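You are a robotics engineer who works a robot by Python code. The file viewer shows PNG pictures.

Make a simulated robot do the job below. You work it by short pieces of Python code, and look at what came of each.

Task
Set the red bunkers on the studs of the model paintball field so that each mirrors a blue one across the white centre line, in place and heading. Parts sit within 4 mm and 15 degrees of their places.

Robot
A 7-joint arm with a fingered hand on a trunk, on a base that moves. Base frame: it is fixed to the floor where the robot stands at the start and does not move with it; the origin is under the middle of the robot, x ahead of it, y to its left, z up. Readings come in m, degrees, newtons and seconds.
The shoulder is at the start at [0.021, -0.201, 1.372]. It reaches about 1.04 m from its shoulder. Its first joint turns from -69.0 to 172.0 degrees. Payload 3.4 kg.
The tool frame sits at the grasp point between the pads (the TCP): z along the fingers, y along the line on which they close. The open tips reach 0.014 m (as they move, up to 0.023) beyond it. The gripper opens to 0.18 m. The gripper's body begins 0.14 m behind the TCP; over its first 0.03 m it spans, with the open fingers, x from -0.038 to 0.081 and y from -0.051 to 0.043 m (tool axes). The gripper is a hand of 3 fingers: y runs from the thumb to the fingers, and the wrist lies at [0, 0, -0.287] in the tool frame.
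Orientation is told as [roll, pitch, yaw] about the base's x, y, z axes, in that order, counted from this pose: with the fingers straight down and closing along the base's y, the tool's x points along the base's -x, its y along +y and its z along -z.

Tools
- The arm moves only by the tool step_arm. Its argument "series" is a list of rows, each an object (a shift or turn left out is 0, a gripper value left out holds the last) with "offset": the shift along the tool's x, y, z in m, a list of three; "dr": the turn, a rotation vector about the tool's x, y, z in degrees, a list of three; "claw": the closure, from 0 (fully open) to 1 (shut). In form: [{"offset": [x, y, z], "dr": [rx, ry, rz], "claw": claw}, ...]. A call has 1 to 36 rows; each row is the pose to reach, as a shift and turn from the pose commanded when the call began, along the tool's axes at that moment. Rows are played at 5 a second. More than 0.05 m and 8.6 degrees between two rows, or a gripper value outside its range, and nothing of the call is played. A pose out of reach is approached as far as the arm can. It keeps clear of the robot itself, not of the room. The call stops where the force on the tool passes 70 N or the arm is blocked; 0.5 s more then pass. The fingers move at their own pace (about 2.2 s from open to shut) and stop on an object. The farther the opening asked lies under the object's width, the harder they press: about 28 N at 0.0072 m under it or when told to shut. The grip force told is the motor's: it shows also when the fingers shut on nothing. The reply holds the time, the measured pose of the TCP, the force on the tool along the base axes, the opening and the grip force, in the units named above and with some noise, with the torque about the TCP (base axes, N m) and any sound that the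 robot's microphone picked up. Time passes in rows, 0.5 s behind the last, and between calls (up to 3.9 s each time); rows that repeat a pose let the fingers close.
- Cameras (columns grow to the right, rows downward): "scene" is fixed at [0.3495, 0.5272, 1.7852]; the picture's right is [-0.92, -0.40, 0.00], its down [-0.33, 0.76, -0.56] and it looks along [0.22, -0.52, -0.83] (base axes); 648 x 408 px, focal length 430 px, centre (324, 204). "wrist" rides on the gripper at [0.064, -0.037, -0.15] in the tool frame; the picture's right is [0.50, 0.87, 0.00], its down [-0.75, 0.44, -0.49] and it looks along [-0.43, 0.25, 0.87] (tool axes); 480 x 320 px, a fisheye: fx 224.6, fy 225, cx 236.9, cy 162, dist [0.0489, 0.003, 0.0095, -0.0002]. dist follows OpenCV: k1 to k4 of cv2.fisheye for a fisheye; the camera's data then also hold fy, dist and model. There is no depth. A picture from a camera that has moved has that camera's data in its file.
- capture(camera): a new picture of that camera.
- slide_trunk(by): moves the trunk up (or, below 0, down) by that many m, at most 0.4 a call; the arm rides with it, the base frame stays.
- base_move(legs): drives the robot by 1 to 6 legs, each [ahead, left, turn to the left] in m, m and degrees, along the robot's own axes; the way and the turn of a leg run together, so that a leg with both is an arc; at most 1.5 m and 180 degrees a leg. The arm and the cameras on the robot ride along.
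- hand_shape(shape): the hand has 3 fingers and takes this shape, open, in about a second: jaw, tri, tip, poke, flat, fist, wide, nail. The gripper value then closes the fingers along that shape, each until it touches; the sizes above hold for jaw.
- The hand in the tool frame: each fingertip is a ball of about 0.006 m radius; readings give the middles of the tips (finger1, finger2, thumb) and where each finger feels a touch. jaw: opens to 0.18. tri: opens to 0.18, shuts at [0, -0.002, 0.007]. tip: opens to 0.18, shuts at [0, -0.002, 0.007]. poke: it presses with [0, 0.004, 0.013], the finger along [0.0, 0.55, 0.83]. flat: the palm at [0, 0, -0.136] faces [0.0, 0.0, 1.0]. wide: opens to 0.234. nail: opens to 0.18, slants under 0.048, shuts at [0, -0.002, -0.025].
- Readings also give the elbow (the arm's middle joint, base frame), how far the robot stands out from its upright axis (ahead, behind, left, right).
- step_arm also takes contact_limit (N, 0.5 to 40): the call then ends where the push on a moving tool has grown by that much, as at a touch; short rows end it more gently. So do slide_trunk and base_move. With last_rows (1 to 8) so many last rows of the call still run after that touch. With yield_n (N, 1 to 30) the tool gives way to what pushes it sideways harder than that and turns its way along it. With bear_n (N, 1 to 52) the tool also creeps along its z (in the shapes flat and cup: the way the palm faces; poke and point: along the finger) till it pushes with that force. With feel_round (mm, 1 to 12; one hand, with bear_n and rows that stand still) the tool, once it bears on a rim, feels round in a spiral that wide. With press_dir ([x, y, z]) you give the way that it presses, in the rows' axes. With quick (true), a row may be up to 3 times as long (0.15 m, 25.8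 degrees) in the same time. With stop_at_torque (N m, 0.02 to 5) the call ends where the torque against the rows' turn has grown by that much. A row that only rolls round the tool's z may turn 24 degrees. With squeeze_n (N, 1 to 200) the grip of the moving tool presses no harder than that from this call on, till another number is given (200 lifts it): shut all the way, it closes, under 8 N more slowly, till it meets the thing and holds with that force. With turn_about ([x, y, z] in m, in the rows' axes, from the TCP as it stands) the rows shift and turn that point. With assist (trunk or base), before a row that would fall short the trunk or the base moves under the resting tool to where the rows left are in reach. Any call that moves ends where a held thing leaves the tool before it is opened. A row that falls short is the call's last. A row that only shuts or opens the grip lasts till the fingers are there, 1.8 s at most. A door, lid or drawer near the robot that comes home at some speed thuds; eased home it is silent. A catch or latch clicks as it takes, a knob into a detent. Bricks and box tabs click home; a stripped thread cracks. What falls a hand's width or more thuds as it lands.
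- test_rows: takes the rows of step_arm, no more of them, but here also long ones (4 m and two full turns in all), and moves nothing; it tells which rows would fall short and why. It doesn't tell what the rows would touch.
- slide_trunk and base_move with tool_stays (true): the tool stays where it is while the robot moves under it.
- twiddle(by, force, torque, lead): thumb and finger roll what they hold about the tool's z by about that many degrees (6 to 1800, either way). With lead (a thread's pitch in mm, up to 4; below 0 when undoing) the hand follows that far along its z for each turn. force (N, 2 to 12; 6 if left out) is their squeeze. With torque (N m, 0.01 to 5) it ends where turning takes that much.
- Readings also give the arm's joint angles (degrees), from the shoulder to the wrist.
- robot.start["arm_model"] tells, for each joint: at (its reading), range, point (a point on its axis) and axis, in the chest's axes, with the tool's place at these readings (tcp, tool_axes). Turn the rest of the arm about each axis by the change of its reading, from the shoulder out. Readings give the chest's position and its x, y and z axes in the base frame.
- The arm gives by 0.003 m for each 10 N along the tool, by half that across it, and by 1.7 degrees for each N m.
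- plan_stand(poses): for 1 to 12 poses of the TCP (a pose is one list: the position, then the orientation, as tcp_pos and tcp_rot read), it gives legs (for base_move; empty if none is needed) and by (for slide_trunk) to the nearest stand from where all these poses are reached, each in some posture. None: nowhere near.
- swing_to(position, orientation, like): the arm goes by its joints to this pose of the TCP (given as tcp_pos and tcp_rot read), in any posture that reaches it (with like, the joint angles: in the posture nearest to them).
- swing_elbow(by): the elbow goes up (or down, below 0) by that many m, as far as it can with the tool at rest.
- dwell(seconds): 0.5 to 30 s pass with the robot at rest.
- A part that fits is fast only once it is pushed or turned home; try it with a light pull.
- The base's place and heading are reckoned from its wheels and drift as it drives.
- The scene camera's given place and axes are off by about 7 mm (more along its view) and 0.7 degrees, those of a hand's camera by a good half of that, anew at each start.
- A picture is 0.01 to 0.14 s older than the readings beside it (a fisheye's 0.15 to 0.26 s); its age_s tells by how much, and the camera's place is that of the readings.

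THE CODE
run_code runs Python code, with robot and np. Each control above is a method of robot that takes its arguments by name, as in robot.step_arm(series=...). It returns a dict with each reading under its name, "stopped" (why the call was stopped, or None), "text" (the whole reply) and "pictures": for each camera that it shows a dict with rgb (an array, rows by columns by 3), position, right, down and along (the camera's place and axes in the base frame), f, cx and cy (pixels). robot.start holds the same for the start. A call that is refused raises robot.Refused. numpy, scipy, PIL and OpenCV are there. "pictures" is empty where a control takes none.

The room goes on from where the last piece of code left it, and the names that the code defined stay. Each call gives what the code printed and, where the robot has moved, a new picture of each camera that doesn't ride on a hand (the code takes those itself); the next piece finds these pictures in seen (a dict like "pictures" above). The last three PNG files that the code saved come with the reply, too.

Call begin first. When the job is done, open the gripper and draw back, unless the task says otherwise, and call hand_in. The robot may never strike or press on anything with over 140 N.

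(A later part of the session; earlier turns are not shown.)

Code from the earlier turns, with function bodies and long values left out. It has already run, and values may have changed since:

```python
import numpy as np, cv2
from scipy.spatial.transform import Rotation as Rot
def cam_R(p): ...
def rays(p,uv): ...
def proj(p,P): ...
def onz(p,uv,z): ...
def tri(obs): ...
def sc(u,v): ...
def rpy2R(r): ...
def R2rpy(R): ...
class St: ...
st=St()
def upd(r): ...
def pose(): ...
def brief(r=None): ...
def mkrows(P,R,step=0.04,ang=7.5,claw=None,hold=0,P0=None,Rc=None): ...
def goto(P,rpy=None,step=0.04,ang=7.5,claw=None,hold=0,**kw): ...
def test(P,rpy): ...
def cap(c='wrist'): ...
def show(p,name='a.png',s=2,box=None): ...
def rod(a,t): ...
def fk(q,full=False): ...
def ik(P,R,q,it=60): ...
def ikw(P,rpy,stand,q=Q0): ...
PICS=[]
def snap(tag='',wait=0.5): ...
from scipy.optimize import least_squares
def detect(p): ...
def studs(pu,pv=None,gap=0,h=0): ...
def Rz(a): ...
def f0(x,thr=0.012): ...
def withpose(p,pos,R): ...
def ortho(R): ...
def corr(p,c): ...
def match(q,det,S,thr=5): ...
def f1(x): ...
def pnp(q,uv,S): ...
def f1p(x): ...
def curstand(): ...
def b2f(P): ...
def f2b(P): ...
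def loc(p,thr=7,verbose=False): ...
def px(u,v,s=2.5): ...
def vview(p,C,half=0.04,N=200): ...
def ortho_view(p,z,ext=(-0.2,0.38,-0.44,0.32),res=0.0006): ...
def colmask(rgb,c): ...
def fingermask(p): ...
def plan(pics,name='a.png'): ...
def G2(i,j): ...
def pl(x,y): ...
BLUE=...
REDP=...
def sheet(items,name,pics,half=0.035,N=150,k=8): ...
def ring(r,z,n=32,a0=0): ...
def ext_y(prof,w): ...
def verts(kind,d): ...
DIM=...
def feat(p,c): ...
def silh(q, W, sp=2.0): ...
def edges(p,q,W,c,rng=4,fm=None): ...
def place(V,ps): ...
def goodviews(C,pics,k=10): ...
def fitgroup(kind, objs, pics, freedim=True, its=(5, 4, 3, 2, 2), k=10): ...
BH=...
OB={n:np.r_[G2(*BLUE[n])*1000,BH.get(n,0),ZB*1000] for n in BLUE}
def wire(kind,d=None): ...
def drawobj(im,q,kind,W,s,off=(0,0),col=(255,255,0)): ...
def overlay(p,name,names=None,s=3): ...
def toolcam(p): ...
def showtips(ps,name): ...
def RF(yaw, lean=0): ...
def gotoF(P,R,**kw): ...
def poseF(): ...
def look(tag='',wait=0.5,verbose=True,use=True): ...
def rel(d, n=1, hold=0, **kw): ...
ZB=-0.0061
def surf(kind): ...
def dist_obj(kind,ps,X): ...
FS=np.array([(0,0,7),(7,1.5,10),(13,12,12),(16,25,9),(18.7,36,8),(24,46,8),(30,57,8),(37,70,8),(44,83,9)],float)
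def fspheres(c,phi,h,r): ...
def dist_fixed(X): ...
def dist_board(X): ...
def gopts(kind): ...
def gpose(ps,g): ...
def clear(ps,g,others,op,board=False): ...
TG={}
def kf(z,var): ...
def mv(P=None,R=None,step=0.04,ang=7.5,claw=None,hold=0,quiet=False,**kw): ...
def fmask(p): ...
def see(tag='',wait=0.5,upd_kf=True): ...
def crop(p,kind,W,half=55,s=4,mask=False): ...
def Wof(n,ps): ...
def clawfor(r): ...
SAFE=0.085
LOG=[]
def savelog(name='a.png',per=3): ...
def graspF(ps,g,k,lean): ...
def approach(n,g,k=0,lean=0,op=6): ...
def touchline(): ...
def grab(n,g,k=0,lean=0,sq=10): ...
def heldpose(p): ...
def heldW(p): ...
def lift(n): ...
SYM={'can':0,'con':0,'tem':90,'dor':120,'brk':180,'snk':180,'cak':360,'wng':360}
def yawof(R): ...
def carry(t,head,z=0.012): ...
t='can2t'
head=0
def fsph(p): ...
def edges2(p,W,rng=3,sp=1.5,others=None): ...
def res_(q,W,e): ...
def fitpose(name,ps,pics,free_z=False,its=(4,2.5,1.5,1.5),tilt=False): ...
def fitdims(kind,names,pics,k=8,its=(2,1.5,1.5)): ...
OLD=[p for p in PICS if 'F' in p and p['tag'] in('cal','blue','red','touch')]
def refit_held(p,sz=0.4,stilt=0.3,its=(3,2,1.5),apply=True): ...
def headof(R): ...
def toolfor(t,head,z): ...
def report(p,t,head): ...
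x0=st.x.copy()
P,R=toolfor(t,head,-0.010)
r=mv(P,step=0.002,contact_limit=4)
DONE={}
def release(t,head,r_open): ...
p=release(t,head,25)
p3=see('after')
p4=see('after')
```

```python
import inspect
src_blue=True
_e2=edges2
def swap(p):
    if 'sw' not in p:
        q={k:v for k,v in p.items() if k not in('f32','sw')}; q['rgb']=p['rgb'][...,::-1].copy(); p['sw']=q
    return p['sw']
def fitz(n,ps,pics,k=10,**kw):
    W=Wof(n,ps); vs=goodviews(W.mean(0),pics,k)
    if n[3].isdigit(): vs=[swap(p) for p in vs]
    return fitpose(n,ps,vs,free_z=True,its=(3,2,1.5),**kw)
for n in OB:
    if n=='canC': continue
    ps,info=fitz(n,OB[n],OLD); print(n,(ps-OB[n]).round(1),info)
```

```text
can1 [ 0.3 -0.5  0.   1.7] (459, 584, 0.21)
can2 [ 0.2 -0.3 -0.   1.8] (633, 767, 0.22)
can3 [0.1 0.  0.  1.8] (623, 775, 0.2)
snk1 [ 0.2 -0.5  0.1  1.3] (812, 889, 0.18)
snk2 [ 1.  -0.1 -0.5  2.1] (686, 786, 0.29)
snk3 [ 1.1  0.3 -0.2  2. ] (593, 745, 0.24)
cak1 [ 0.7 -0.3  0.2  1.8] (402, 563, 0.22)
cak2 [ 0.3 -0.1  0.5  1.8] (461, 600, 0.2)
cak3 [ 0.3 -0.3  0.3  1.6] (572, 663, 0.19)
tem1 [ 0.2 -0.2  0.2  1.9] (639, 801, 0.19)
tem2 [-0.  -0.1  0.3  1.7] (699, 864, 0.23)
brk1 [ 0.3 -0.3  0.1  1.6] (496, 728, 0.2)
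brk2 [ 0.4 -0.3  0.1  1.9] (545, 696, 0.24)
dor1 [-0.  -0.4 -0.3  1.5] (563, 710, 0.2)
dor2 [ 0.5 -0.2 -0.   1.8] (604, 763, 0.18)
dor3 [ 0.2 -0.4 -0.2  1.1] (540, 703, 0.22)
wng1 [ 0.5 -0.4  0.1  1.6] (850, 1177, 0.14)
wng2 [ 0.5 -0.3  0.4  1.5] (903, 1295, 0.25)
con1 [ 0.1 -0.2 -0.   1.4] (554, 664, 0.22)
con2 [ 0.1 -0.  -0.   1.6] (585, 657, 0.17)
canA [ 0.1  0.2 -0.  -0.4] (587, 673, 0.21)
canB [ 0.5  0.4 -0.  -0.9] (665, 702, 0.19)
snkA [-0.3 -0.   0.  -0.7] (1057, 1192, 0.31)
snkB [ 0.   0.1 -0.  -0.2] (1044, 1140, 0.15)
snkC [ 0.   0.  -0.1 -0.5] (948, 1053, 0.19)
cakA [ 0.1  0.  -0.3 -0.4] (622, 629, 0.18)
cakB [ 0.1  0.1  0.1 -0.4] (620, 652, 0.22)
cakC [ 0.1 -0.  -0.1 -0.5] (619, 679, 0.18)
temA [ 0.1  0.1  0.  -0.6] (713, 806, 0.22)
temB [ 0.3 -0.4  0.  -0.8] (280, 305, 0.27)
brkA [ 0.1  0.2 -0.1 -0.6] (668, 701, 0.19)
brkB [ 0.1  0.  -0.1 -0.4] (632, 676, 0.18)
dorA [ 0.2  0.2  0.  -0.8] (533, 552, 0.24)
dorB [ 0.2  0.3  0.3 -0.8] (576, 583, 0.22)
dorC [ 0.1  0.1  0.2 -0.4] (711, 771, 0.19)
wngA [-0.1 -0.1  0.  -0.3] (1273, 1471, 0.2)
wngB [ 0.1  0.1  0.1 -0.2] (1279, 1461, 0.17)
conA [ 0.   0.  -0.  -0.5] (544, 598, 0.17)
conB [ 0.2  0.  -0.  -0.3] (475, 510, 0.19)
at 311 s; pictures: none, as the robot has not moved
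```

```python
ZS=-0.0046; ZT=-0.0165
for n in OB:
    OB[n][3]=(ZS if (n in BLUE or n in DONE.values()) else ZT)*1000
for n in BLUE: OB[n][:3]=np.r_[G2(*BLUE[n])*1000,BH.get(n,0)]
for n in TG: TG[n][3]=ZS*1000
SURF={k:surf(k) for k in DIM}
FS_vis=FS.copy()
FS=np.array([(0,0,6.3)]+[(46*s,83*s,6.3+2*s) for s in np.linspace(0.06,1,16)])
def gopts(kind):
    if kind=='can': return [(a,0,0,22,20.0) for a in range(0,120,5)]
    if kind=='con': return [(a,0,0,10.5,19.8) for a in range(0,120,5)]
    if kind=='dor': return [(60,0,0,10.5,16.7)]
    if kind=='tem': return [(a,1.0,0,17,22.2) for a in (0,90,180,270)]
    if kind=='brk': return [(a,6.5,0,15,17.1) for a in (0,180)]
    if kind=='cak': return [(0,2.5,0,10.5,20.4)]
    if kind=='wng': return [(a,-5.7,5,13,22.5) for a in (90,270)]
    if kind=='snk': return [(a,-5,0,9.5,20) for a in (90,270)]
def placed(): return {n:OB[n] for n in list(BLUE)+list(DONE.values())}
rem={t:TG[t] for t in TG if t not in DONE}; order=[]
while rem:
    c=[]
    for n in rem:
        oth={**placed(),**{m:rem[m] for m in rem if m!=n}}
        c.append(max((clear(rem[n],g,oth,3)+(n,g) for g in gopts(n[:3]))))
    b=max(c); order.append(b); del rem[b[2]]
for b in order[::-1]:
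    n=b[2]; oth={**placed(),**{m:TG[m] for m in TG if m!=n and m not in DONE}}
    print(n,BLUE[n[:4]][0],11-BLUE[n[:4]][1],b[3],round(b[0],1),b[1],'| if last',[(g[0],)+tuple(np.round(x,1).item() if i==0 else x for i,x in enumerate(clear(TG[n],g,oth,3))) for g in gopts(n[:3])[::(4 if n[:3] in('can','con') else 1)]])
print('picks')
for n in REDP:
    if n in DONE.values(): continue
    oth={m:OB[m] for m in REDP if m!=n}; L=[(g[0],)+clear(OB[n],g,oth,6,True) for g in gopts(n[:3])]
    if n[:3] in('can','con'): L=L[::4]
    print(n,OB[n][:3].round(0),[(a,round(float(b),1),c) for a,b,c in L])
```

```text
dor3t 7 5 (60, 0, 0, 10.5, 16.7) -1.9 dor3 | if last [(60, -1.9, 'dor3')]
wng2t 4.5 5 (270, -5.7, 5, 13, 22.5) 0.4 wng2 | if last [(90, -4.1, 'wng2'), (270, 0.4, 'wng2')]
dor1t 7 1 (60, 0, 0, 10.5, 16.7) 2.1 canC | if last [(60, 2.1, 'canC')]
cak2t 2 2 (0, 2.5, 0, 10.5, 20.4) 7.3 stud | if last [(0, -5.5, 'tem1t')]
brk2t 3 3 (180, 6.5, 0, 15, 17.1) 9.1 stud | if last [(0, -1.7, 'wng1t'), (180, -3.2, 'wng1t')]
wng1t 2 3.5 (270, -5.7, 5, 13, 22.5) 4.3 brk2t | if last [(90, -0.9, 'brk2t'), (270, 4.3, 'brk2t')]
cak1t 0 1 (0, 2.5, 0, 10.5, 20.4) 7.3 stud | if last [(0, -8.2, 'snk2t')]
cak3t 6 2 (0, 2.5, 0, 10.5, 20.4) 7.3 stud | if last [(0, 7.3, 'stud')]
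snk1t 3.5 0 (270, -5, 0, 9.5, 20) 7.5 stud | if last [(90, 7.5, 'stud'), (270, 7.5, 'stud')]
snk2t 0 2.5 (270, -5, 0, 9.5, 20) 7.5 stud | if last [(90, 7.5, 'stud'), (270, 7.5, 'stud')]
snk3t 0 4.5 (270, -5, 0, 9.5, 20) 7.5 stud | if last [(90, 7.5, 'stud'), (270, 5.2, 'con1t')]
brk1t 5 1 (0, 6.5, 0, 15, 17.1) 9.1 stud | if last [(0, 9.1, 'stud'), (180, 9.1, 'stud')]
con1t 1 5 (15, 0, 0, 10.5, 19.8) 9.5 snk3t | if last [(0, 4.9, 'con1'), (20, 7.8, 'snk3t'), (40, 3.2, 'snk3t'), (60, 1.7, 'snk3t'), (80, -5.0, 'con1'), (100, -5.1, 'con1')]
tem2t 5 3 (90, 1.0, 0, 17, 22.2) 10.7 stud | if last [(0, 2.5, 'can3t'), (90, 2.5, 'can3t'), (180, 10.4, 'con2t'), (270, 10.4, 'con2t')]
tem1t 2 1 (270, 1.0, 0, 17, 22.2) 10.7 stud | if last [(0, 2.5, 'can1t'), (90, -4.9, 'cak2t'), (180, -3.1, 'cak2t'), (270, 10.7, 'stud')]
dor2t 7 3 (60, 0, 0, 10.5, 16.7) 10.9 stud | if last [(60, 10.3, 'con2t')]
con2t 6 4 (70, 0, 0, 10.5, 19.8) 10.8 dor2t | if last [(0, 2.6, 'wng2t'), (20, 0.2, 'wng2t'), (40, 10.1, 'dor3t'), (60, 10.1, 'stud'), (80, 10.1, 'dor2t'), (100, 1.1, 'tem2t')]
can3t 4 2 (105, 0, 0, 22, 20.0) 17.7 stud | if last [(0, 13.3, 'brk2t'), (20, 7.6, 'brk2t'), (40, 6.5, 'tem2t'), (60, 7.9, 'brk1t'), (80, 9.7, 'brk1t'), (100, 17.1, 'stud')]
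can1t 1 0 (105, 0, 0, 22, 20.0) 17.7 stud | if last [(0, 16.6, 'stud'), (20, 12.9, 'tem1t'), (40, 6.5, 'tem1t'), (60, 9.0, 'tem1t'), (80, 17.1, 'stud'), (100, 17.1, 'stud')]
picks
canA [209. 257.   1.] [(0, 16.3, 'board'), (20, 14.4, 'board'), (40, 8.2, 'board'), (60, 6.8, 'board'), (80, 7.7, 'board'), (100, 10.7, 'board')]
canB [ 311.   56. -113.] [(0, 15.5, 'temA'), (20, 19.9, 'temA'), (40, 12.3, 'conA'), (60, 14.6, 'conA'), (80, 20.9, 'temA'), (100, 16.0, 'temA')]
snkA [-142. -325.  123.] [(90, 23.6, 'board'), (270, 43.0, 'board')]
snkB [  20. -385.   89.] [(90, 5.8, 'wngB'), (270, 15.3, 'wngB')]
snkC [ 144. -336.  129.] [(90, 23.1, 'wngB'), (270, 18.8, 'wngB')]
cakA [ 292. -155.   36.] [(0, 10.3, 'cakB')]
cakB [ 269. -209.  -19.] [(0, 17.2, 'cakA')]
cakC [ 235. -313.   62.] [(0, 9.2, 'temB')]
temA [274.  -1. -30.] [(0, 18.0, 'canB'), (90, 2.2, 'canB'), (180, 13.1, 'canB'), (270, 12.3, 'conA')]
temB [ 267. -374.   43.] [(0, 28.6, 'cakC'), (90, 17.9, 'cakC'), (180, 19.5, 'cakC'), (270, 33.5, 'cakC')]
brkA [221. 188. -30.] [(0, 14.4, 'canA'), (180, 7.9, 'brkB')]
brkB [229. 131. 113.] [(0, 7.5, 'brkA'), (180, 11.3, 'conA')]
dorA [286. 208.  51.] [(60, 18.3, 'brkA')]
dorB [304. -77.  -9.] [(60, 27.1, 'cakA')]
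dorC [ 201. -232.   45.] [(60, 1.4, 'board')]
wngA [ -29. -303.  112.] [(90, 1.4, 'board'), (270, 15.5, 'board')]
wngB [  66. -328.  -79.] [(90, 16.6, 'snkB'), (270, 11.2, 'snkB')]
conA [246.  63.  22.] [(0, 12.6, 'canB'), (20, 11.1, 'temA'), (40, 8.0, 'temA'), (60, 13.8, 'brkB'), (80, 2.1, 'canB'), (100, 0.9, 'canB')]
conB [ 333. -294.   12.] [(0, 39.7, 'cakB'), (20, 46.5, 'cakB'), (40, 37.9, 'cakC'), (60, 34.2, 'cakC'), (80, 40.8, 'cakC'), (100, 40.7, 'temB')]
at 311 s; pictures: none, as the robot has not moved
```

```python
FD=np.array([[0.866,0.5],[-0.866,0.5],[0,-1.]])
def hand_sph(P,R,r):
    X=np.vstack([np.c_[(r+FS[:,0])*e[0],(r+FS[:,0])*e[1],7-FS[:,1]] for e in FD]); return X@R.T+P*1000,np.tile(FS[:,2],3)
def clearT(P,R,r,others,board=False):
    X,Rr=hand_sph(P,R,r); best=((dist_fixed(X)-Rr).min(),'stud')
    if board: best=min(best,((dist_board(X)-Rr).min(),'board'))
    for n,o in others.items():
        if np.hypot(*(o[:2]-P[:2]*1000))<140: best=min(best,((dist_obj(n[:3],o,X)-Rr).min(),n))
    return round(float(best[0]),1),best[1]
BODY=np.array([(0,0,-160,58),(80,-46,-165,38),(0,0,-287,100)]+[(70*e[0],70*e[1],-76,10) for e in FD],float)
def wallclear(P,R): return float((374-((BODY[:,:3]@R.T)[:,0]+P[0]*1000)-BODY[:,3]).min())
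def loose(ex=None): return {m:OB[m] for m in REDP if m!=ex and m not in DONE.values()}
def choose(n,t,gs=None,op=6,show=3,leans=(0,3,6,9,12,15)):
    kind=n[:3]; out=[]
    heads=[TG[t][2]+a for a in (range(0,360,SYM[kind]) if SYM[kind] else range(0,360,10))]
    for g0 in (gs or gopts(kind)[::(2 if not SYM[kind] else 1)]):
        for k in range(3):
            yp=(OB[n][2]+g0[0]+90+120*k-15)%360+15
            if yp>280: continue
            for lean in leans:
                g=list(g0); g[3]=max(g[3],g0[3]+g[4]*np.sin(np.radians(lean))*(0.8 if g0[3]<13 else 0)); P,R=graspF(OB[n],g,k,lean)
                if wallclear(P,R)>6: break
            else: continue
            cp=clearT(P,R,g[4]+op,{**loose(n),**placed()},True)
            for hd in heads:
                d=hd-OB[n][2]; yt=(yp+d-15)%360+15
                if yt>280 or yt<25: continue
                Rt=Rz(d)@R; Pt=(np.r_[TG[t][:2],TG[t][3]]+Rz(d)@(P*1000-OB[n][[0,1,3]]))/1000
                ct=clearT(Pt,Rt,g[4]+3,{**placed(),**loose(n)})
                sc=min(cp[0],8)+min(ct[0],9)*1.5-lean*0.15-abs(yp-120)/150-abs(yt-130)/150-abs(yt-yp)/200
                out.append((round(sc,1),dict(n=n,t=t,g=tuple(g),k=k,lean=lean,yp=round(yp,1),yt=round(yt,1),head=hd,cp=cp,ct=ct,wall=round(wallclear(P,R)),op=op)))
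    out.sort(key=lambda a:-a[0])
    for o in out[:show]: print(o)
    return out[0][1]
st.yaw=200.
def turnmove(P,R,yaw,**kw):
    if abs(yaw-st.yaw)>150:
        r=mv((st.x+P)/2,RF((yaw+st.yaw)/2),**kw)
        if r['stopped']: raise RuntimeError('stopped')
    r=mv(P,R,**kw); st.yaw=yaw
    if r['stopped']: raise RuntimeError('stopped')
def approach(pl):
    n,g,k,lean,op=pl['n'],pl['g'],pl['k'],pl['lean'],pl['op']
    P,R=graspF(OB[n],g,k,lean)
    if st.x[2]<SAFE-0.01: mv(np.r_[st.x[:2],SAFE])
    top=OB[n][3]/1000+verts(n[:3],DIM[n[:3]])[:,2].max()
    turnmove(np.r_[min(P[0],0.22),P[1],SAFE],R,pl['yp'],claw=clawfor(g[4]+op)); p1=see('pick')
    if P[0]>0.22: mv(np.r_[P[:2],SAFE],step=0.02,contact_limit=5)
    mv(np.r_[P[:2],max(top+0.018,P[2]+0.02)],step=0.02); p2=see('pick')
    ps,info=fitpose(n,OB[n],[p1,p2]); print(n,'refit',(ps-OB[n]).round(1),info,'J',st.last['joint angles'])
    if info[0]<0.5*info[1] or info[2]>0.5: LOG.append(crop(p2,n[:3],Wof(n,ps))); raise RuntimeError('poor fit')
    OB[n]=ps
def grab(pl,sq=10):
    n,g,k,lean=pl['n'],pl['g'],pl['k'],pl['lean']
    P,R=graspF(OB[n],g,k,lean)
    r=mv(P+[0,0,0.005],R,step=0.006,contact_limit=3)
    if r['stopped']: p=see('pick'); LOG.append(crop(p,n[:3],Wof(n,OB[n]))); raise RuntimeError('touched on way down')
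    p=see('pick')
    for i in range(4):
        mv(P,step=0.003,contact_limit=3,quiet=True); p=see('pick'); e=(p['tcpF']-P)*1000
        if np.hypot(*e[:2])<1.6 and abs(e[2])<1.6: break
    print(' at grip, err',e.round(1),i,'F',st.last['force'])
    r=upd(robot.step_arm(series=[{'claw':1.0}]*3,squeeze_n=sq)); st.claw=1.0
    p=see('held'); print(' gap',p['gap'],'ff',st.last['finger_force'],'F',st.last['force'],'r',(np.hypot(p['tips'][:,0],p['tips'][:,1])*1000).round(1),touchline())
    ps,info=fitpose(n,OB[n],[p],its=(5,3,2,1.5)); print(' moved',(ps-OB[n]).round(1),info)
    st.held=n; st.hR=p['RF'].T@Rz(ps[2]); st.ht=p['RF'].T@(ps[[0,1,3]]/1000-p['tcpF']); st.Rpick=R; OB[n]=ps
    print(' free',refit_held(p,1,4,apply=False))
    LOG.append(crop(p,n[:3],heldW(p))); return p
def lift(pl):
    n=pl['n']; mv(st.x+[0,0,0.012],step=0.004); zb=(st.Rc@st.ht)[2]
    mv(np.r_[st.x[:2],0.062-zb],step=0.025)
    if st.x[0]>0.23: mv(np.r_[0.22,st.x[1:]],step=0.03)
    p=see('held'); f=refit_held(p,1,4,its=(4,2,1.5),apply=False); print(' lifted free',f); h=refit_held(p,0.6,0.8,its=(4,2,1.5)); print(' lifted',h,'gap',p['gap'],touchline()); LOG.append(crop(p,n[:3],heldW(p)))
    if h[2][0]<0.5*h[2][1] or h[2][2]>0.45: raise RuntimeError('poor held fit')
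    return p
pl=choose('cakB','cak2t')
approach(pl); grab(pl); lift(pl); savelog()
```

```text
(np.float64(19.5), {'n': 'cakB', 't': 'cak2t', 'g': (0, 2.5, 0, np.float64(12.205904520528104), 20.4), 'k': 1, 'lean': 6, 'yp': np.float64(190.8), 'yt': np.float64(210.0), 'head': np.float64(0.0), 'cp': (17.8, 'cakA'), 'ct': (9.4, 'stud'), 'wall': 13, 'op': 6})
(np.float64(19.3), {'n': 'cakB', 't': 'cak2t', 'g': (0, 2.5, 0, np.float64(11.354122805884844), 20.4), 'k': 0, 'lean': 3, 'yp': np.float64(70.8), 'yt': np.float64(90.0), 'head': np.float64(0.0), 'cp': (17.6, 'cakA'), 'ct': (8.3, 'stud'), 'wall': 18, 'op': 6})
cakB refit [ 0.3 -0.4  0.2 -0. ] (149, 151, 0.19) J [50.5, 83.4, -65.2, 75.4, -93.8, 68.2, -70.4]
 at grip, err [0.9 1.2 0.5] 0 F [-0.1, -0.6, 0.5]
 gap 0.0244 ff 8.6 F [-0.4, -1.4, 0.7] r [14.5 19.2 18.4] ['touch: [[0.0089, 0.0049, 0.0064], [-0.0146, 0.0069, 0.007], [-0.0022, -0.0138, 0.0056]]']
 moved [-0.9 -0.6  1.3  0. ] (57, 63, 0.12)
 free (array([0.9, 1.1, 0.6]), array([ 0.7, -3.9,  0. ]), (59, 61, 0.14), array([-4.4, -0.8, 18.5]))
 lifted free (array([-0.8,  0.5,  0.2]), array([ 2.2, -1.7, -1.3]), (59, 62, 0.21), array([-6.1, -0.5, 18.7]))
 lifted (array([-1. ,  0.2,  0. ]), array([ 1.7, -0.7, -1.5]), (59, 63, 0.29), array([-6.5, -0.2, 18.9])) gap 0.0241 ['touch: [[0.008, 0.0054, 0.0058], [-0.0145, 0.0059, 0.0069], [-0.0012, -0.0146, 0.0069]]']
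at 326 s; pictures: scene, a.png
```

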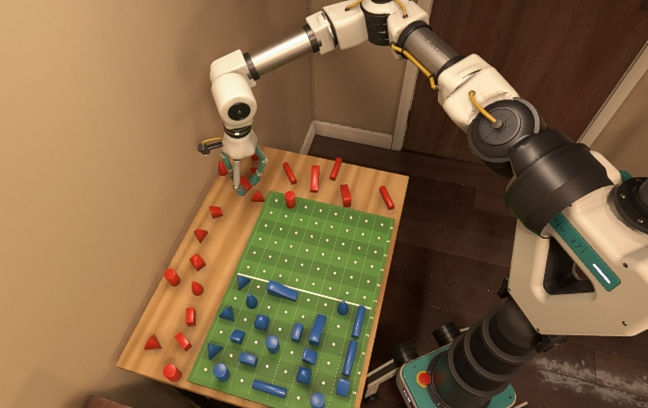

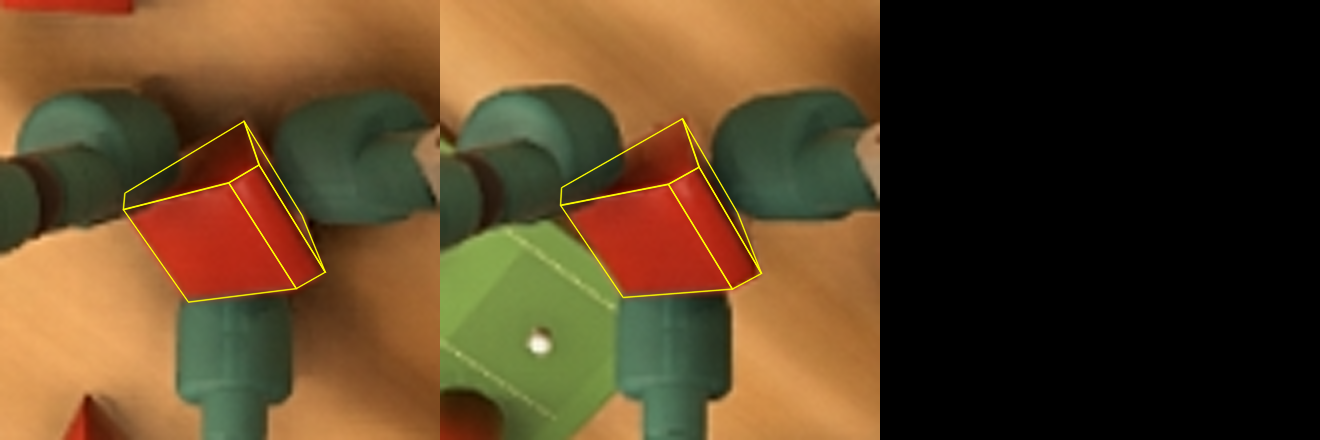

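```python
def tiltof(p):
    R=heldpose(p)[1]; return np.degrees([R[0,2],R[1,2]]).round(1)
def carry(pl,z=0.014):
    t,head=pl['t'],pl['head']
    P,R=toolfor(t,head,0.062); turnmove(P,R,pl['yt'],step=0.035,ang=7); p=see('held'); h=refit_held(p,0.5,0.6); print(' over',h,report(p,t,head),'tilt',tiltof(p))
    if h[2][0]<0.5*h[2][1] or h[2][2]>0.45: LOG.append(crop(p,t[:3],heldW(p))); raise RuntimeError('poor held fit')
    P,R=toolfor(t,head,z); r=mv(P,R,step=0.012,contact_limit=3)
    p=see('held'); print(' hover',refit_held(p,0.5,0.6),report(p,t,head),'tilt',tiltof(p)); LOG.append(crop(p,t[:3],heldW(p)))
    if r['stopped']: raise RuntimeError('touched above place')
def seat(pl,tries=5):
    t,head=pl['t'],pl['head']; hts=[st.ht.copy()]
    for i in range(tries):
        for j in range(3):
            P,R=toolfor(t,head,0.0055); hd=report(PICS[-1],t,head)[1]
            mv(P,R if abs(hd)>0.8 else None,step=0.005); p=see('held'); h=refit_held(p); e=report(p,t,head)
            mean=((st.x+st.Rc@st.ht)[:2]*1000-TG[t][:2])
            if np.hypot(*mean)<0.8 and abs(e[1])<1.0: break
        print(' low',h[2],h[3],e,'aim',mean.round(1),j)
        P,R=toolfor(t,head,-0.0105); r=mv(P,step=0.002,contact_limit=3,quiet=True)
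        p=see('held',upd_kf=False); h=refit_held(p); e=report(p,t,head); print(' down',h[2],h[3],e,'F',st.last['force'],'stopped' if r['stopped'] else 'free')
        if e[0][2]>-3.3:
            r=mv(hold=5,bear_n=4,press_dir=[float(a) for a in st.Rc.T@[0,0,-1]],quiet=True)
            p=see('held',upd_kf=False); h=refit_held(p); e=report(p,t,head); print(' bear',h[2],h[3],e,'F',st.last['force'])
        if e[0][2]<=-3.3: LOG.append(crop(p,t[:3],heldW(p))); return True
    LOG.append(crop(p,t[:3],heldW(p))); return False
carry(pl); ok=seat(pl); print(ok); savelog()
```

```text
over (array([ 0.1,  2.7, -0. ]), array([ 0.7, -0.3, -0.8]), (58, 60, 0.18), array([-5.1, -2.5, 19. ])) (array([ 2.1,  2.7, 61.9]), -1.0) tilt [-0.2 -2.4]
 hover (array([2.4, 0.5, 0.1]), array([ 0.2, -0.3, -0.8]), (55, 56, 0.21), array([-2.8, -1.7, 19.1])) (array([-1. ,  0.8, 14.1]), -0.7) tilt [-0.4 -2.5]
 low (55, 61, 0.31) [-5.  -2.7 18.8] (array([-1.2,  1.2,  5.9]), 0.2) aim [-0.1  0.7] 1
 down (59, 61, 0.16) [-3.3 -1.  19. ] (array([ 0.5,  0.9, -4.4]), 1.1) F [-1.2, -0.7, 1.1] stopped
True
at 338 s; pictures: scene, a.png
```

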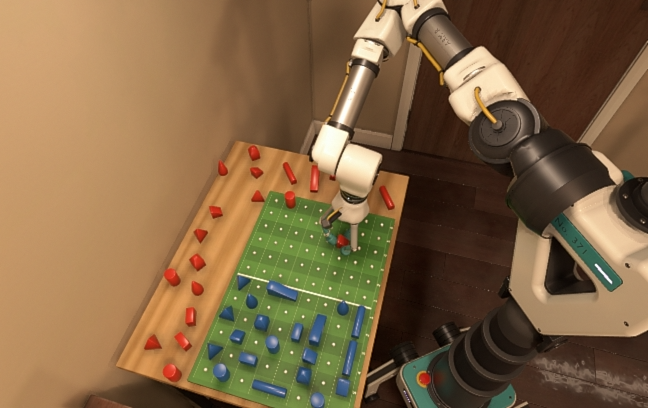

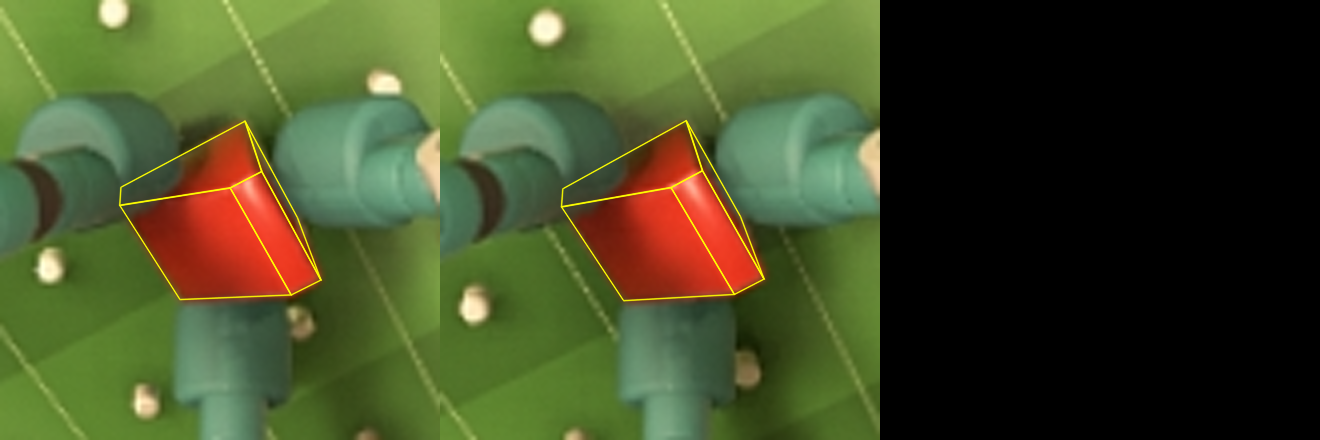

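```python
def press(pl,n=4):
    r=mv(hold=4,bear_n=n,press_dir=[float(a) for a in st.Rc.T@[0,0,-1]],quiet=True)
    p=see('held',upd_kf=False); h=refit_held(p); e=report(p,pl['t'],pl['head']); print(' press',h[2],h[3],e,'F',st.last['force']); return e
def release(pl,op=3.5):
    t,head=pl['t'],pl['head']; n=st.held
    mv(claw=clawfor(pl['g'][4]+op),hold=2); p0=see('rel',0.5,False); st.held=None
    print(' open r',(np.hypot(p0['tips'][:,0],p0['tips'][:,1])*1000).round(1),touchline(),st.last['force'])
    top=ZS+verts(n[:3],DIM[n[:3]])[:,2].max()
    mv(st.x+[0,0,0.015],step=0.004); mv(np.r_[st.x[:2],max(top+0.022,st.x[2]+0.01)],step=0.012); p1=see('after')
    mv(np.r_[st.x[:2],SAFE]); p2=see('after')
    ps,info=fitpose(n,np.r_[TG[t][:2],head,ZS*1000],[p0,p1,p2]); ps2,info2=fitpose(n,ps,[p0,p1,p2],free_z=True,tilt=True,its=(2,1.5))
    OB[n]=ps; DONE[t]=n; HEAD[t]=head
    print(' PLACED',n,t,'off',(ps[:2]-TG[t][:2]).round(1),'head %.1f'%(ps[2]-head),info,'| free: dz %.1f'%(ps2[3]-ZS*1000),'tilt',ps2[4:].round(1),info2)
    LOG.append(crop(p1,n[:3],Wof(n,ps))); return p2
HEAD={'can2t':0}
press(pl); release(pl); savelog()
```

```text
press (53, 57, 0.17) [-3.6 -1.1 19. ] (array([ 0.4,  0.4, -4.9]), 1.2) F [0.0, -0.4, 2.6]
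 open r [24.7 23.9 24.2] [] [-0.3, 0.1, -0.1]
 PLACED cakB cak2t off [ 0.2 -0.4] head 2.7 (202, 236, 0.16) | free: dz 0.4 tilt [ 0.7 -0.4] (199, 236, 0.15)
at 346 s; pictures: scene, a.png
```

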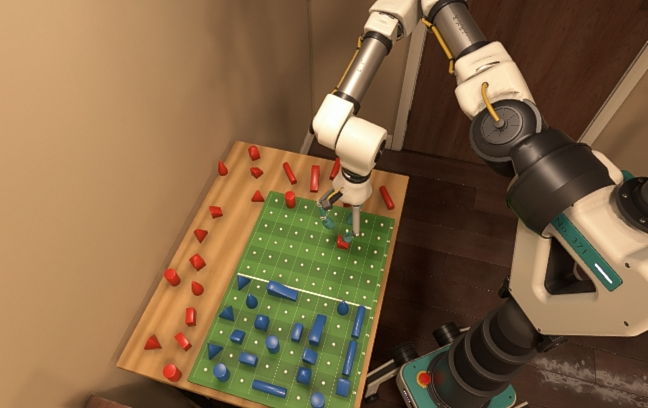

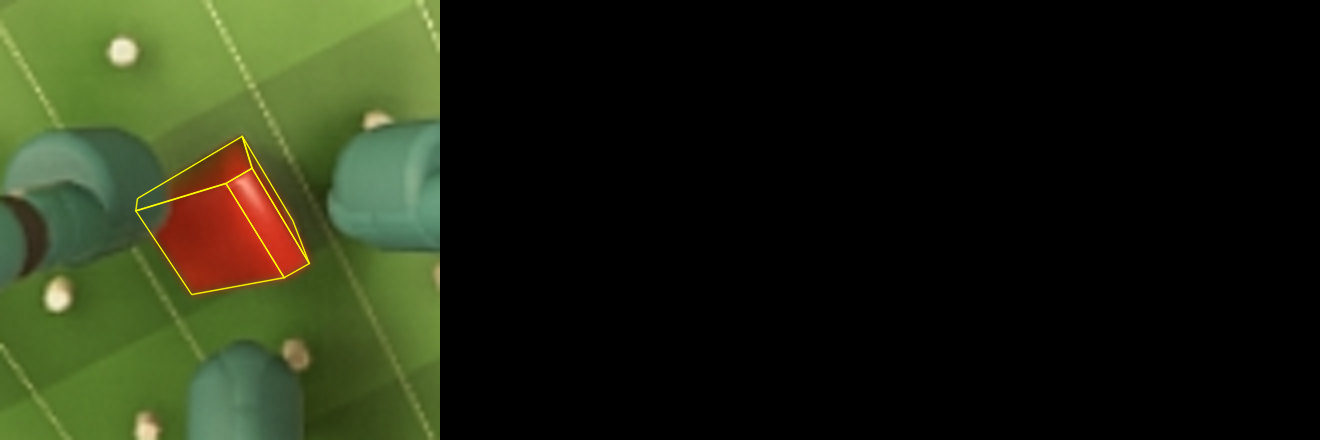

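```python
def reach(Pf,Rf,cz,q0=[60,80,-78,100,-100,70,50]):
    x,y,h,z=curstand(); q,e=ikw(f2b(Pf),R2rpy(st.FR@Rf),(x,y,h,cz),q0); return q,e
print(st.last['trunk travel left (down, up)'],curstand())
for n,P in [(t,TG[t][:2]) for t in ['cak1t','snk2t','snk3t','can1t','con1t','tem1t']]+[(n,OB[n][:2]) for n in ['snkA','wngA','conB','temB','canB','dorA','canA','brkA','dorB']]:
    s=n
    for cz in [1.27,1.33,1.38,1.43]:
        s+=' |'
        for z in (0.005,0.09):
            q,e=reach(np.r_[P/1000,z],RF(110,12 if n in('conB','canB') else 0),cz); s+=' %3.0f/%3.0f%s'%(q[3],q[1],'X' if e>1e-3 else ' ')
    print(s)
```

```text
[-0.384, 0.158] (0.1108, 0.099, np.float64(45.70511828599729), 1.278)
cak1t | 142/105  144/119X | 136/ 97  144/109X | 130/ 90  140/102  | 123/ 84  134/ 95 
snk2t | 143/ 93  144/102X | 136/ 87  144/ 96X | 130/ 81  140/ 90  | 123/ 76  135/ 85 
snk3t | 139/ 75  144/ 79X | 133/ 72  141/ 76  | 127/ 68  137/ 74  | 120/ 65  131/ 71 
can1t | 134/112  140/124  | 129/103  136/116  | 123/ 96  132/108  | 116/ 89  127/101 
con1t | 132/ 74  137/ 77  | 127/ 70  134/ 75  | 121/ 67  130/ 72  | 115/ 64  125/ 70 
tem1t | 130/105  135/115  | 124/ 97  131/108  | 119/ 91  127/102  | 112/ 85  122/ 95 
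snkA | 131/123  136/139  | 126/112  133/127  | 121/104  129/118  | 116/ 96  125/110 
wngA | 118/117  123/127  | 113/108  120/120  | 108/101  116/113  | 101/ 94  111/106 
conB |  59/ 82   64/ 87  |  53/ 77   61/ 84  |  46/ 72   57/ 80  |  37/ 66   51/ 76 
temB |  54/ 87   59/ 92  |  48/ 82   56/ 89  |  41/ 76   52/ 85  |  31/ 68   46/ 80 
canB |  61/ 53   66/ 56  |  55/ 49   63/ 54  |  49/ 46   59/ 52  |  39/ 41   53/ 48 
dorA |  22/ 24   31/ 29  |   2/ 13X  25/ 26  |   2/ 10X  16/ 21  |   2/  1X   2/ 10X
canA |  42/ 27   48/ 30  |  34/ 23   44/ 28  |  24/ 18   39/ 26  |   2/  5X  32/ 22 
brkA |  53/ 37   58/ 40  |  46/ 34   55/ 38  |  39/ 30   50/ 36  |  28/ 25   44/ 33 
dorB |  54/ 62   59/ 65  |  48/ 58   56/ 63  |  41/ 54   52/ 61  |  31/ 48   46/ 57
at 346 s; pictures: none, as the robot has not moved
```

```python
def trunk(cz):
    by=cz-st.last['chest position'][2]
    if abs(by)<0.02: return
    r=upd(robot.slide_trunk(by=float(by),tool_stays=True)); 
    if r['stopped']: print(r['stopped'])
    st.x,st.Rc=poseF(); st.P=np.ones(3)*4; st.moved=True; p=see('t'); print(' trunk',r['chest position'],r['joint angles'],'err',(p['err']*1000).round(1))
def choose(n,t,gs=None,op=6,show=1,leans=(0,3,6,9,12,15),ks=(0,1,2)):
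    kind=n[:3]; out=[]
    heads=[TG[t][2]+a for a in (range(0,360,SYM[kind]) if SYM[kind] else range(0,360,10))]
    for g0 in (gs or gopts(kind)[::(2 if not SYM[kind] else 1)]):
        for k in ks:
            yp=(OB[n][2]+g0[0]+90+120*k-15)%360+15
            if yp>280: continue
            for lean in leans:
                g=list(g0); g[3]=round(float(g0[3]+g[4]*np.sin(np.radians(lean))*(0.7 if g0[3]<13 else 0)),1); P,R=graspF(OB[n],g,k,lean)
                if wallclear(P,R)>6: break
            else: continue
            camw=374-(R@BODY[1,:3])[0]-P[0]*1000-38
            if camw<20: continue
            cp=clearT(P,R,g[4]+op,{**loose(n),**placed()},True)
            for hd in heads:
                d=hd-OB[n][2]; yt=(yp+d-15)%360+15
                if yt>280 or yt<25: continue
                Rt=Rz(d)@R; Pt=(np.r_[TG[t][:2],TG[t][3]]+Rz(d)@(P*1000-OB[n][[0,1,3]]))/1000
                ct=clearT(Pt,Rt,g[4]+3.5,{**placed(),**loose(n)})
                sc=min(cp[0],7)+min(ct[0],7)*1.5-lean*0.15-abs(yp-120)/150-abs(yt-130)/150-abs(yt-yp)/200+min(camw,50)/30
                out.append((round(float(sc),1),dict(n=n,t=t,g=tuple(g),k=k,lean=lean,yp=round(float(yp),1),yt=round(float(yt),1),head=float(hd),cp=cp,ct=ct,wall=round(wallclear(P,R)),op=op)))
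    out.sort(key=lambda a:-a[0])
    for o in out[:show]: print(o)
    return out[0][1]
def finish(pl,op=3.5):
    carry(pl)
    if not seat(pl): raise RuntimeError('not seated')
    e=press(pl)
    if e[0][2]>-3.3 or np.hypot(*e[0][:2])>2: raise RuntimeError('doubt')
    release(pl,op)
def do(pl,op=3.5,sq=10):
    try:
        approach(pl); grab(pl,sq); lift(pl); finish(pl,op)
    finally:
        if LOG: savelog()
trunk(1.40)
pl=choose('cakC','cak1t',show=3); do(pl)
```

```text
trunk [0.1068, 0.0955, 1.3973] [42.4, 93.7, -83.0, 130.7, -123.8, 56.0, -35.3] err [ 0.8  1.5 -0.8]
(17.8, {'n': 'cakC', 't': 'cak1t', 'g': (0, 2.5, 0, 10.5, 20.4), 'k': 2, 'lean': 0, 'yp': 32.1, 'yt': 60.0, 'head': 90.0, 'cp': (9.2, 'temB'), 'ct': (6.9, 'stud'), 'wall': 38, 'op': 6})
cakC refit [ 0.5 -0.6  0.3 -0. ] (131, 132, 0.15) J [39.3, 81.0, -75.9, 59.9, -77.2, 54.9, 70.0]
  few studs 7
 at grip, err [-0.9 -1.  -0.1] 0 F [-0.5, -0.1, -0.4]
 gap 0.0265 ff 10.1 F [-0.1, 0.8, -0.3] r [17.5 15.4 17.9] ['touch: [[0.0121, 0.0063, 0.0072], [-0.0095, 0.0061, 0.0056], [0.0008, -0.0148, 0.0058]]']
 moved [ 1.2 -0.1  1.3  0. ] (73, 79, 0.25)
 free (array([-0.3, -1.3,  2.3]), array([ 0.1, -0.6, -0.4]), (73, 79, 0.18), array([ 0.9, -2.2, 15.2]))
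 lifted free (array([ 0.5, -2.8,  1.7]), array([0.8, 0.5, 0.8]), (84, 84, 0.11), array([ 1.1, -4. , 15.7]))
 lifted (array([ 0.7, -2.8,  1.3]), array([0. , 0.1, 0.3]), (84, 84, 0.11), array([ 0.9, -4.1, 16.1])) gap 0.0255 ['touch: [[0.0142, 0.0051, 0.007], [-0.0109, 0.0064, 0.007], [0.0022, -0.0161, 0.0068]]']
 over (array([-0.6, -2.5,  0.1]), array([-0.1, -0.1,  0.9]), (85, 85, 0.15), array([ 3.3, -4.9, 16. ])) (array([ 0. , -1.5, 63. ]), 0.8) tilt [ 0.6 -0.4]
 hover (array([-1.1, -1.1,  1.2]), array([-0.2, -0.2,  0.4]), (87, 87, 0.2), array([ 4.9, -4.7, 14.8])) (array([ 0.5,  0.1, 14.1]), 0.3) tilt [-0.2  0.2]
 low (84, 84, 0.14) [ 4.  -6.1 14.4] (array([0.8, 0.4, 5.5]), -0.2) aim [0.4 0. ] 1
 down (87, 87, 0.17) [ 4.4 -3.9 13.6] (array([0.4, 0.5, 4. ]), -0.6) F [-0.2, 0.9, 1.2] stopped
 bear (88, 88, 0.19) [ 3.7 -4.3 12.2] (array([ 0.4, -0.5,  0.6]), -0.6) F [0.0, -1.1, -0.2]
 low (87, 87, 0.11) [ 3.9 -5.8 14.3] (array([ 1. , -1.7,  7.4]), -0.6) aim [ 1.1 -1.5] 2
 down (51, 88, 0.09) [ 5.  -4.7 14.3] (array([ 0.3, -3.6, -4.6]), -0.3) F [-1.6, 0.1, 0.4] stopped
 press (84, 84, 0.12) [ 3.8 -3.5 14.3] (array([-0.2, -0.4, -3.3]), -0.6) F [0.9, -0.1, 4.0]
 open r [24.7 24.3 24.1] [] [-0.3, 1.1, -0.4]
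 PLACED cakC cak1t off [-0.1  0.3] head -0.8 (240, 248, 0.19) | free: dz 1.3 tilt [ 0.9 -0.6] (240, 248, 0.14)
at 395 s; pictures: scene, a.png
```

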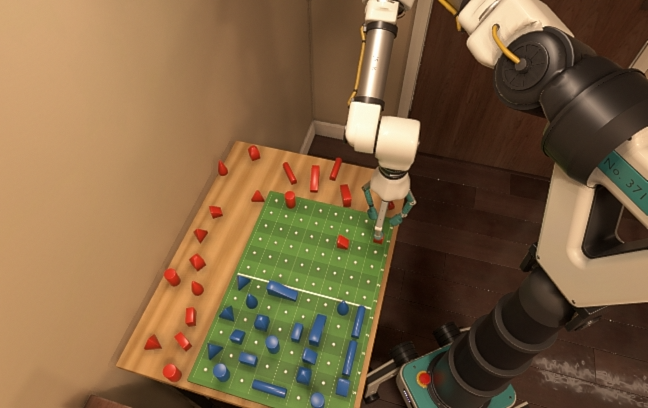

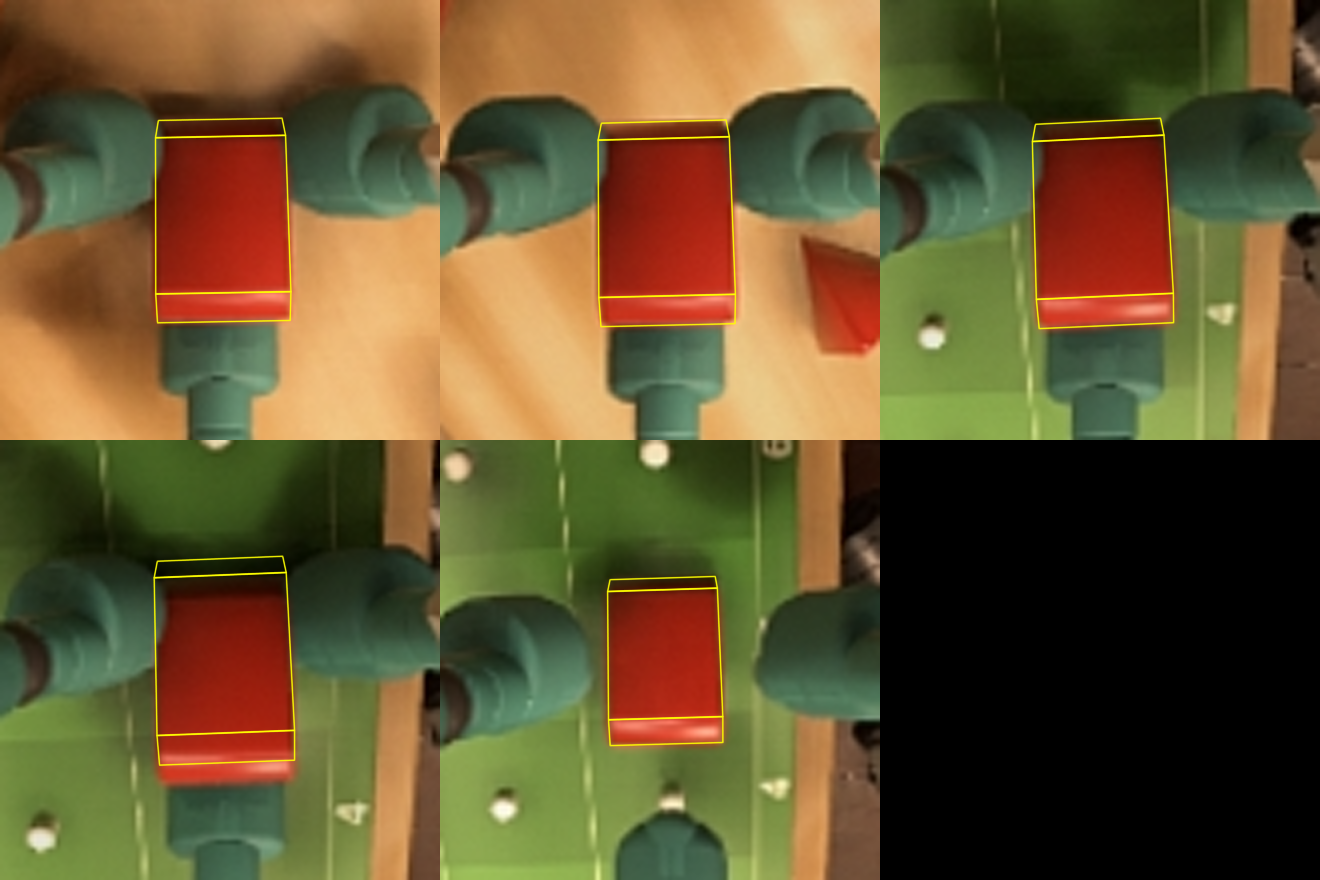

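```python
def refit_held(p,sz=0.05,stilt=0.15,its=(4,2,1.5),apply=True):
    kind=st.held[:3]; V=verts(kind,DIM[kind]); piv=p['tcpF']+p['RF']@[0,0,0.007]
    t,R=heldpose(p)
    sig=np.array([4,4,sz,stilt,stilt,0.01 if kind in('can','con') else 6])
    def tr(x):
        dR=Rot.from_rotvec(x[3:],degrees=True).as_matrix(); return piv+dR@(t-piv)+x[:3]/1000,dR@R
    def pl_(x): a,b=tr(x); return V@b.T+a
    best=None
    for dx,dy in [(0,0),(3,0),(-3,0),(0,3),(0,-3),(5,5),(-5,5),(5,-5),(-5,-5)]:
        x=np.array([dx,dy,0,0,0,0.])
        for rng in its:
            e=edges2(p,pl_(x),rng)
            s=least_squares(lambda x:np.r_[res_(p['F'],pl_(x),e),x/sig*1.0],x,loss='soft_l1',f_scale=0.4,max_nfev=20,x_scale=np.minimum(sig,1)); x=s.x
        q=(abs(s.fun[:-6])<0.8).sum()/max(e[5],1)
        if best is None or q>best[0]+0.02: best=(q,x,e,s)
        if best[0]>0.85: break
    q,x,e,s=best; t2,R2=tr(x); n=len(e[0])
    if apply and n>12: st.hR=p['RF'].T@R2; st.ht=p['RF'].T@(t2-p['tcpF'])
    return ((t2-t)*1000).round(1),x[3:].round(1),(n,int(e[5]),round(float(np.median(abs(s.fun[:-6]))),2) if n else 9),(p['RF'].T@(t2-p['tcpF'])*1000).round(1)
def freefit(p):
    f=refit_held(p,3,5,its=(2,1.5),apply=False); return 'free dz %.1f rot %s %s'%(f[0][2],f[1][:2],f[2])
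def lift(pl):
    n=pl['n']; mv(st.x+[0,0,0.012],step=0.004); zb=(st.Rc@st.ht)[2]
    mv(np.r_[st.x[:2],0.062-zb],step=0.025)
    if st.x[0]>0.23: mv(np.r_[0.22,st.x[1:]],step=0.03)
    p=see('held'); h=refit_held(p); print(' lifted',h[2],h[3],freefit(p),'gap',p['gap'],touchline()); LOG.append(crop(p,n[:3],heldW(p)))
    if h[2][0]<0.5*h[2][1] or h[2][2]>0.5: raise RuntimeError('poor held fit')
    return p
def carry(pl,z=0.014):
    t,head=pl['t'],pl['head']
    P,R=toolfor(t,head,0.062); turnmove(P,R,pl['yt'],step=0.035,ang=7); p=see('held'); h=refit_held(p); print(' over',h[2],h[3],report(p,t,head),freefit(p))
    if h[2][0]<0.5*h[2][1] or h[2][2]>0.5: LOG.append(crop(p,t[:3],heldW(p))); raise RuntimeError('poor held fit')
    P,R=toolfor(t,head,z); r=mv(P,R,step=0.012,contact_limit=3)
    p=see('held'); h=refit_held(p); print(' hover',h[2],h[3],report(p,t,head),freefit(p)); LOG.append(crop(p,t[:3],heldW(p)))
    if r['stopped']: raise RuntimeError('touched above place')
def seat(pl,tries=5):
    t,head=pl['t'],pl['head']; hts=[st.ht.copy()]
    for i in range(tries):
        for j in range(3):
            keep=st.ht; st.ht=np.mean(hts[-3:],axis=0)
            P,R=toolfor(t,head,0.0065); st.ht=keep; hd=report(PICS[-1],t,head)[1]
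            mv(P,R if abs(hd)>0.8 else None,step=0.005); p=see('held'); h=refit_held(p); e=report(p,t,head); hts.append(st.ht.copy())
            mean=((st.x+st.Rc@np.mean(hts[-3:],axis=0))[:2]*1000-TG[t][:2])
            if np.hypot(*mean)<0.9 and abs(e[1])<1.2: break
        print(' low',h[2],h[3],e,'aim',mean.round(1),j)
        keep=st.ht; st.ht=(np.mean(hts[-3:],axis=0)+st.ht)/2; P,R=toolfor(t,head,-0.009); st.ht=keep
        r=mv(P,step=0.002,contact_limit=3,quiet=True)
        p=see('held',upd_kf=False); h=refit_held(p); e=report(p,t,head); print(' down',h[2],h[3],e,'F',st.last['force'],'stopped' if r['stopped'] else 'free')
        e=press(pl)
        if e[0][2]<=-3.0 and np.hypot(*e[0][:2])<2.2: LOG.append(crop(p,t[:3],heldW(p))); return True
    LOG.append(crop(p,t[:3],heldW(p))); return False
def press(pl,n=4):
    r=mv(hold=5,bear_n=n,press_dir=[float(a) for a in st.Rc.T@[0,0,-1]],quiet=True)
    p=see('held',upd_kf=False); h=refit_held(p); e=report(p,pl['t'],pl['head']); print(' press',h[2],h[3],e,'F',st.last['force'],freefit(p)); return e
def finish(pl,op=3.5):
    carry(pl)
    if not seat(pl): raise RuntimeError('not seated')
    release(pl,op)
pl=choose('cakA','cak3t',show=3); do(pl)
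```

```text
(16.7, {'n': 'cakA', 't': 'cak3t', 'g': (0, 2.5, 0, 12.0, 20.4), 'k': 1, 'lean': 6, 'yp': 246.2, 'yt': 120.0, 'head': -90.0, 'cp': (43.5, 'dorB'), 'ct': (8.7, 'stud'), 'wall': 10, 'op': 6})
cakA refit [-0.1  0.1 -1.1  0. ] (96, 115, 0.18) J [43.6, 65.8, -61.6, 57.9, -100.9, 62.6, -127.2]
  few studs 7
  few studs 7
  few studs 7
  few studs 7
  few studs 7
 at grip, err [0.7 2.1 0.9] 3 F [0.6, 0.2, -0.2]
 gap 0.026 ff 9.7 F [-0.2, -0.4, -0.8] r [13.4 18.2 18. ] ['touch: [[0.008, 0.0047, 0.0062], [-0.0131, 0.0059, 0.0063], [-0.0022, -0.015, 0.0062]]']
 moved [-0.6 -2.7  1.9  0. ] (56, 62, 0.29)
 free (array([-0. ,  0.7,  0.8]), array([ 1.1, -1.3,  0.8]), (56, 62, 0.26), array([-6.9, -1.8, 18.5]))
 lifted (45, 55, 0.22) [-4.9 -2.7 19.3] free dz -1.2 rot [ 1.9 -0.9] (42, 54, 0.17) gap 0.0257 ['touch: [[0.0079, 0.0032, 0.0057], [-0.0127, 0.0065, 0.0057], [-0.0019, -0.0144, 0.0061]]']
 over (51, 51, 0.27) [-3.1 -4.1 19.2] (array([ 2.2,  0.4, 61.5]), 2.2) free dz 0.7 rot [-1.6 -1.5] (53, 53, 0.11)
 hover (56, 56, 0.26) [-1.6 -5.8 19.1] (array([ 2.2, -1.2, 17.7]), 0.5) free dz -0.5 rot [-2.3 -1.2] (54, 54, 0.12)
 low (55, 55, 0.23) [-2.9 -4.2 19.2] (array([-1. ,  1.3,  5. ]), -0.0) aim [-0.7  0.5] 0
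 down (59, 59, 0.31) [-4.4 -4.2 19.2] (array([-0.2,  0.8, -0.3]), -1.9) F [0.1, -1.8, -0.4] stopped
 press (56, 56, 0.17) [-2.5 -5.5 19.1] (array([-0.3,  0.7, -5.1]), -1.0) F [2.2, -2.9, 3.0] free dz 2.1 rot [-1.1  0.4] (59, 59, 0.11)
 open r [24.3 24.2 23.7] [] [0.6, 0.0, 0.8]
 PLACED cakA cak3t off [-0.4  0.5] head -0.1 (201, 221, 0.21) | free: dz 0.4 tilt [ 1.7 -1.8] (213, 231, 0.18)
at 440 s; pictures: scene, a.png
```

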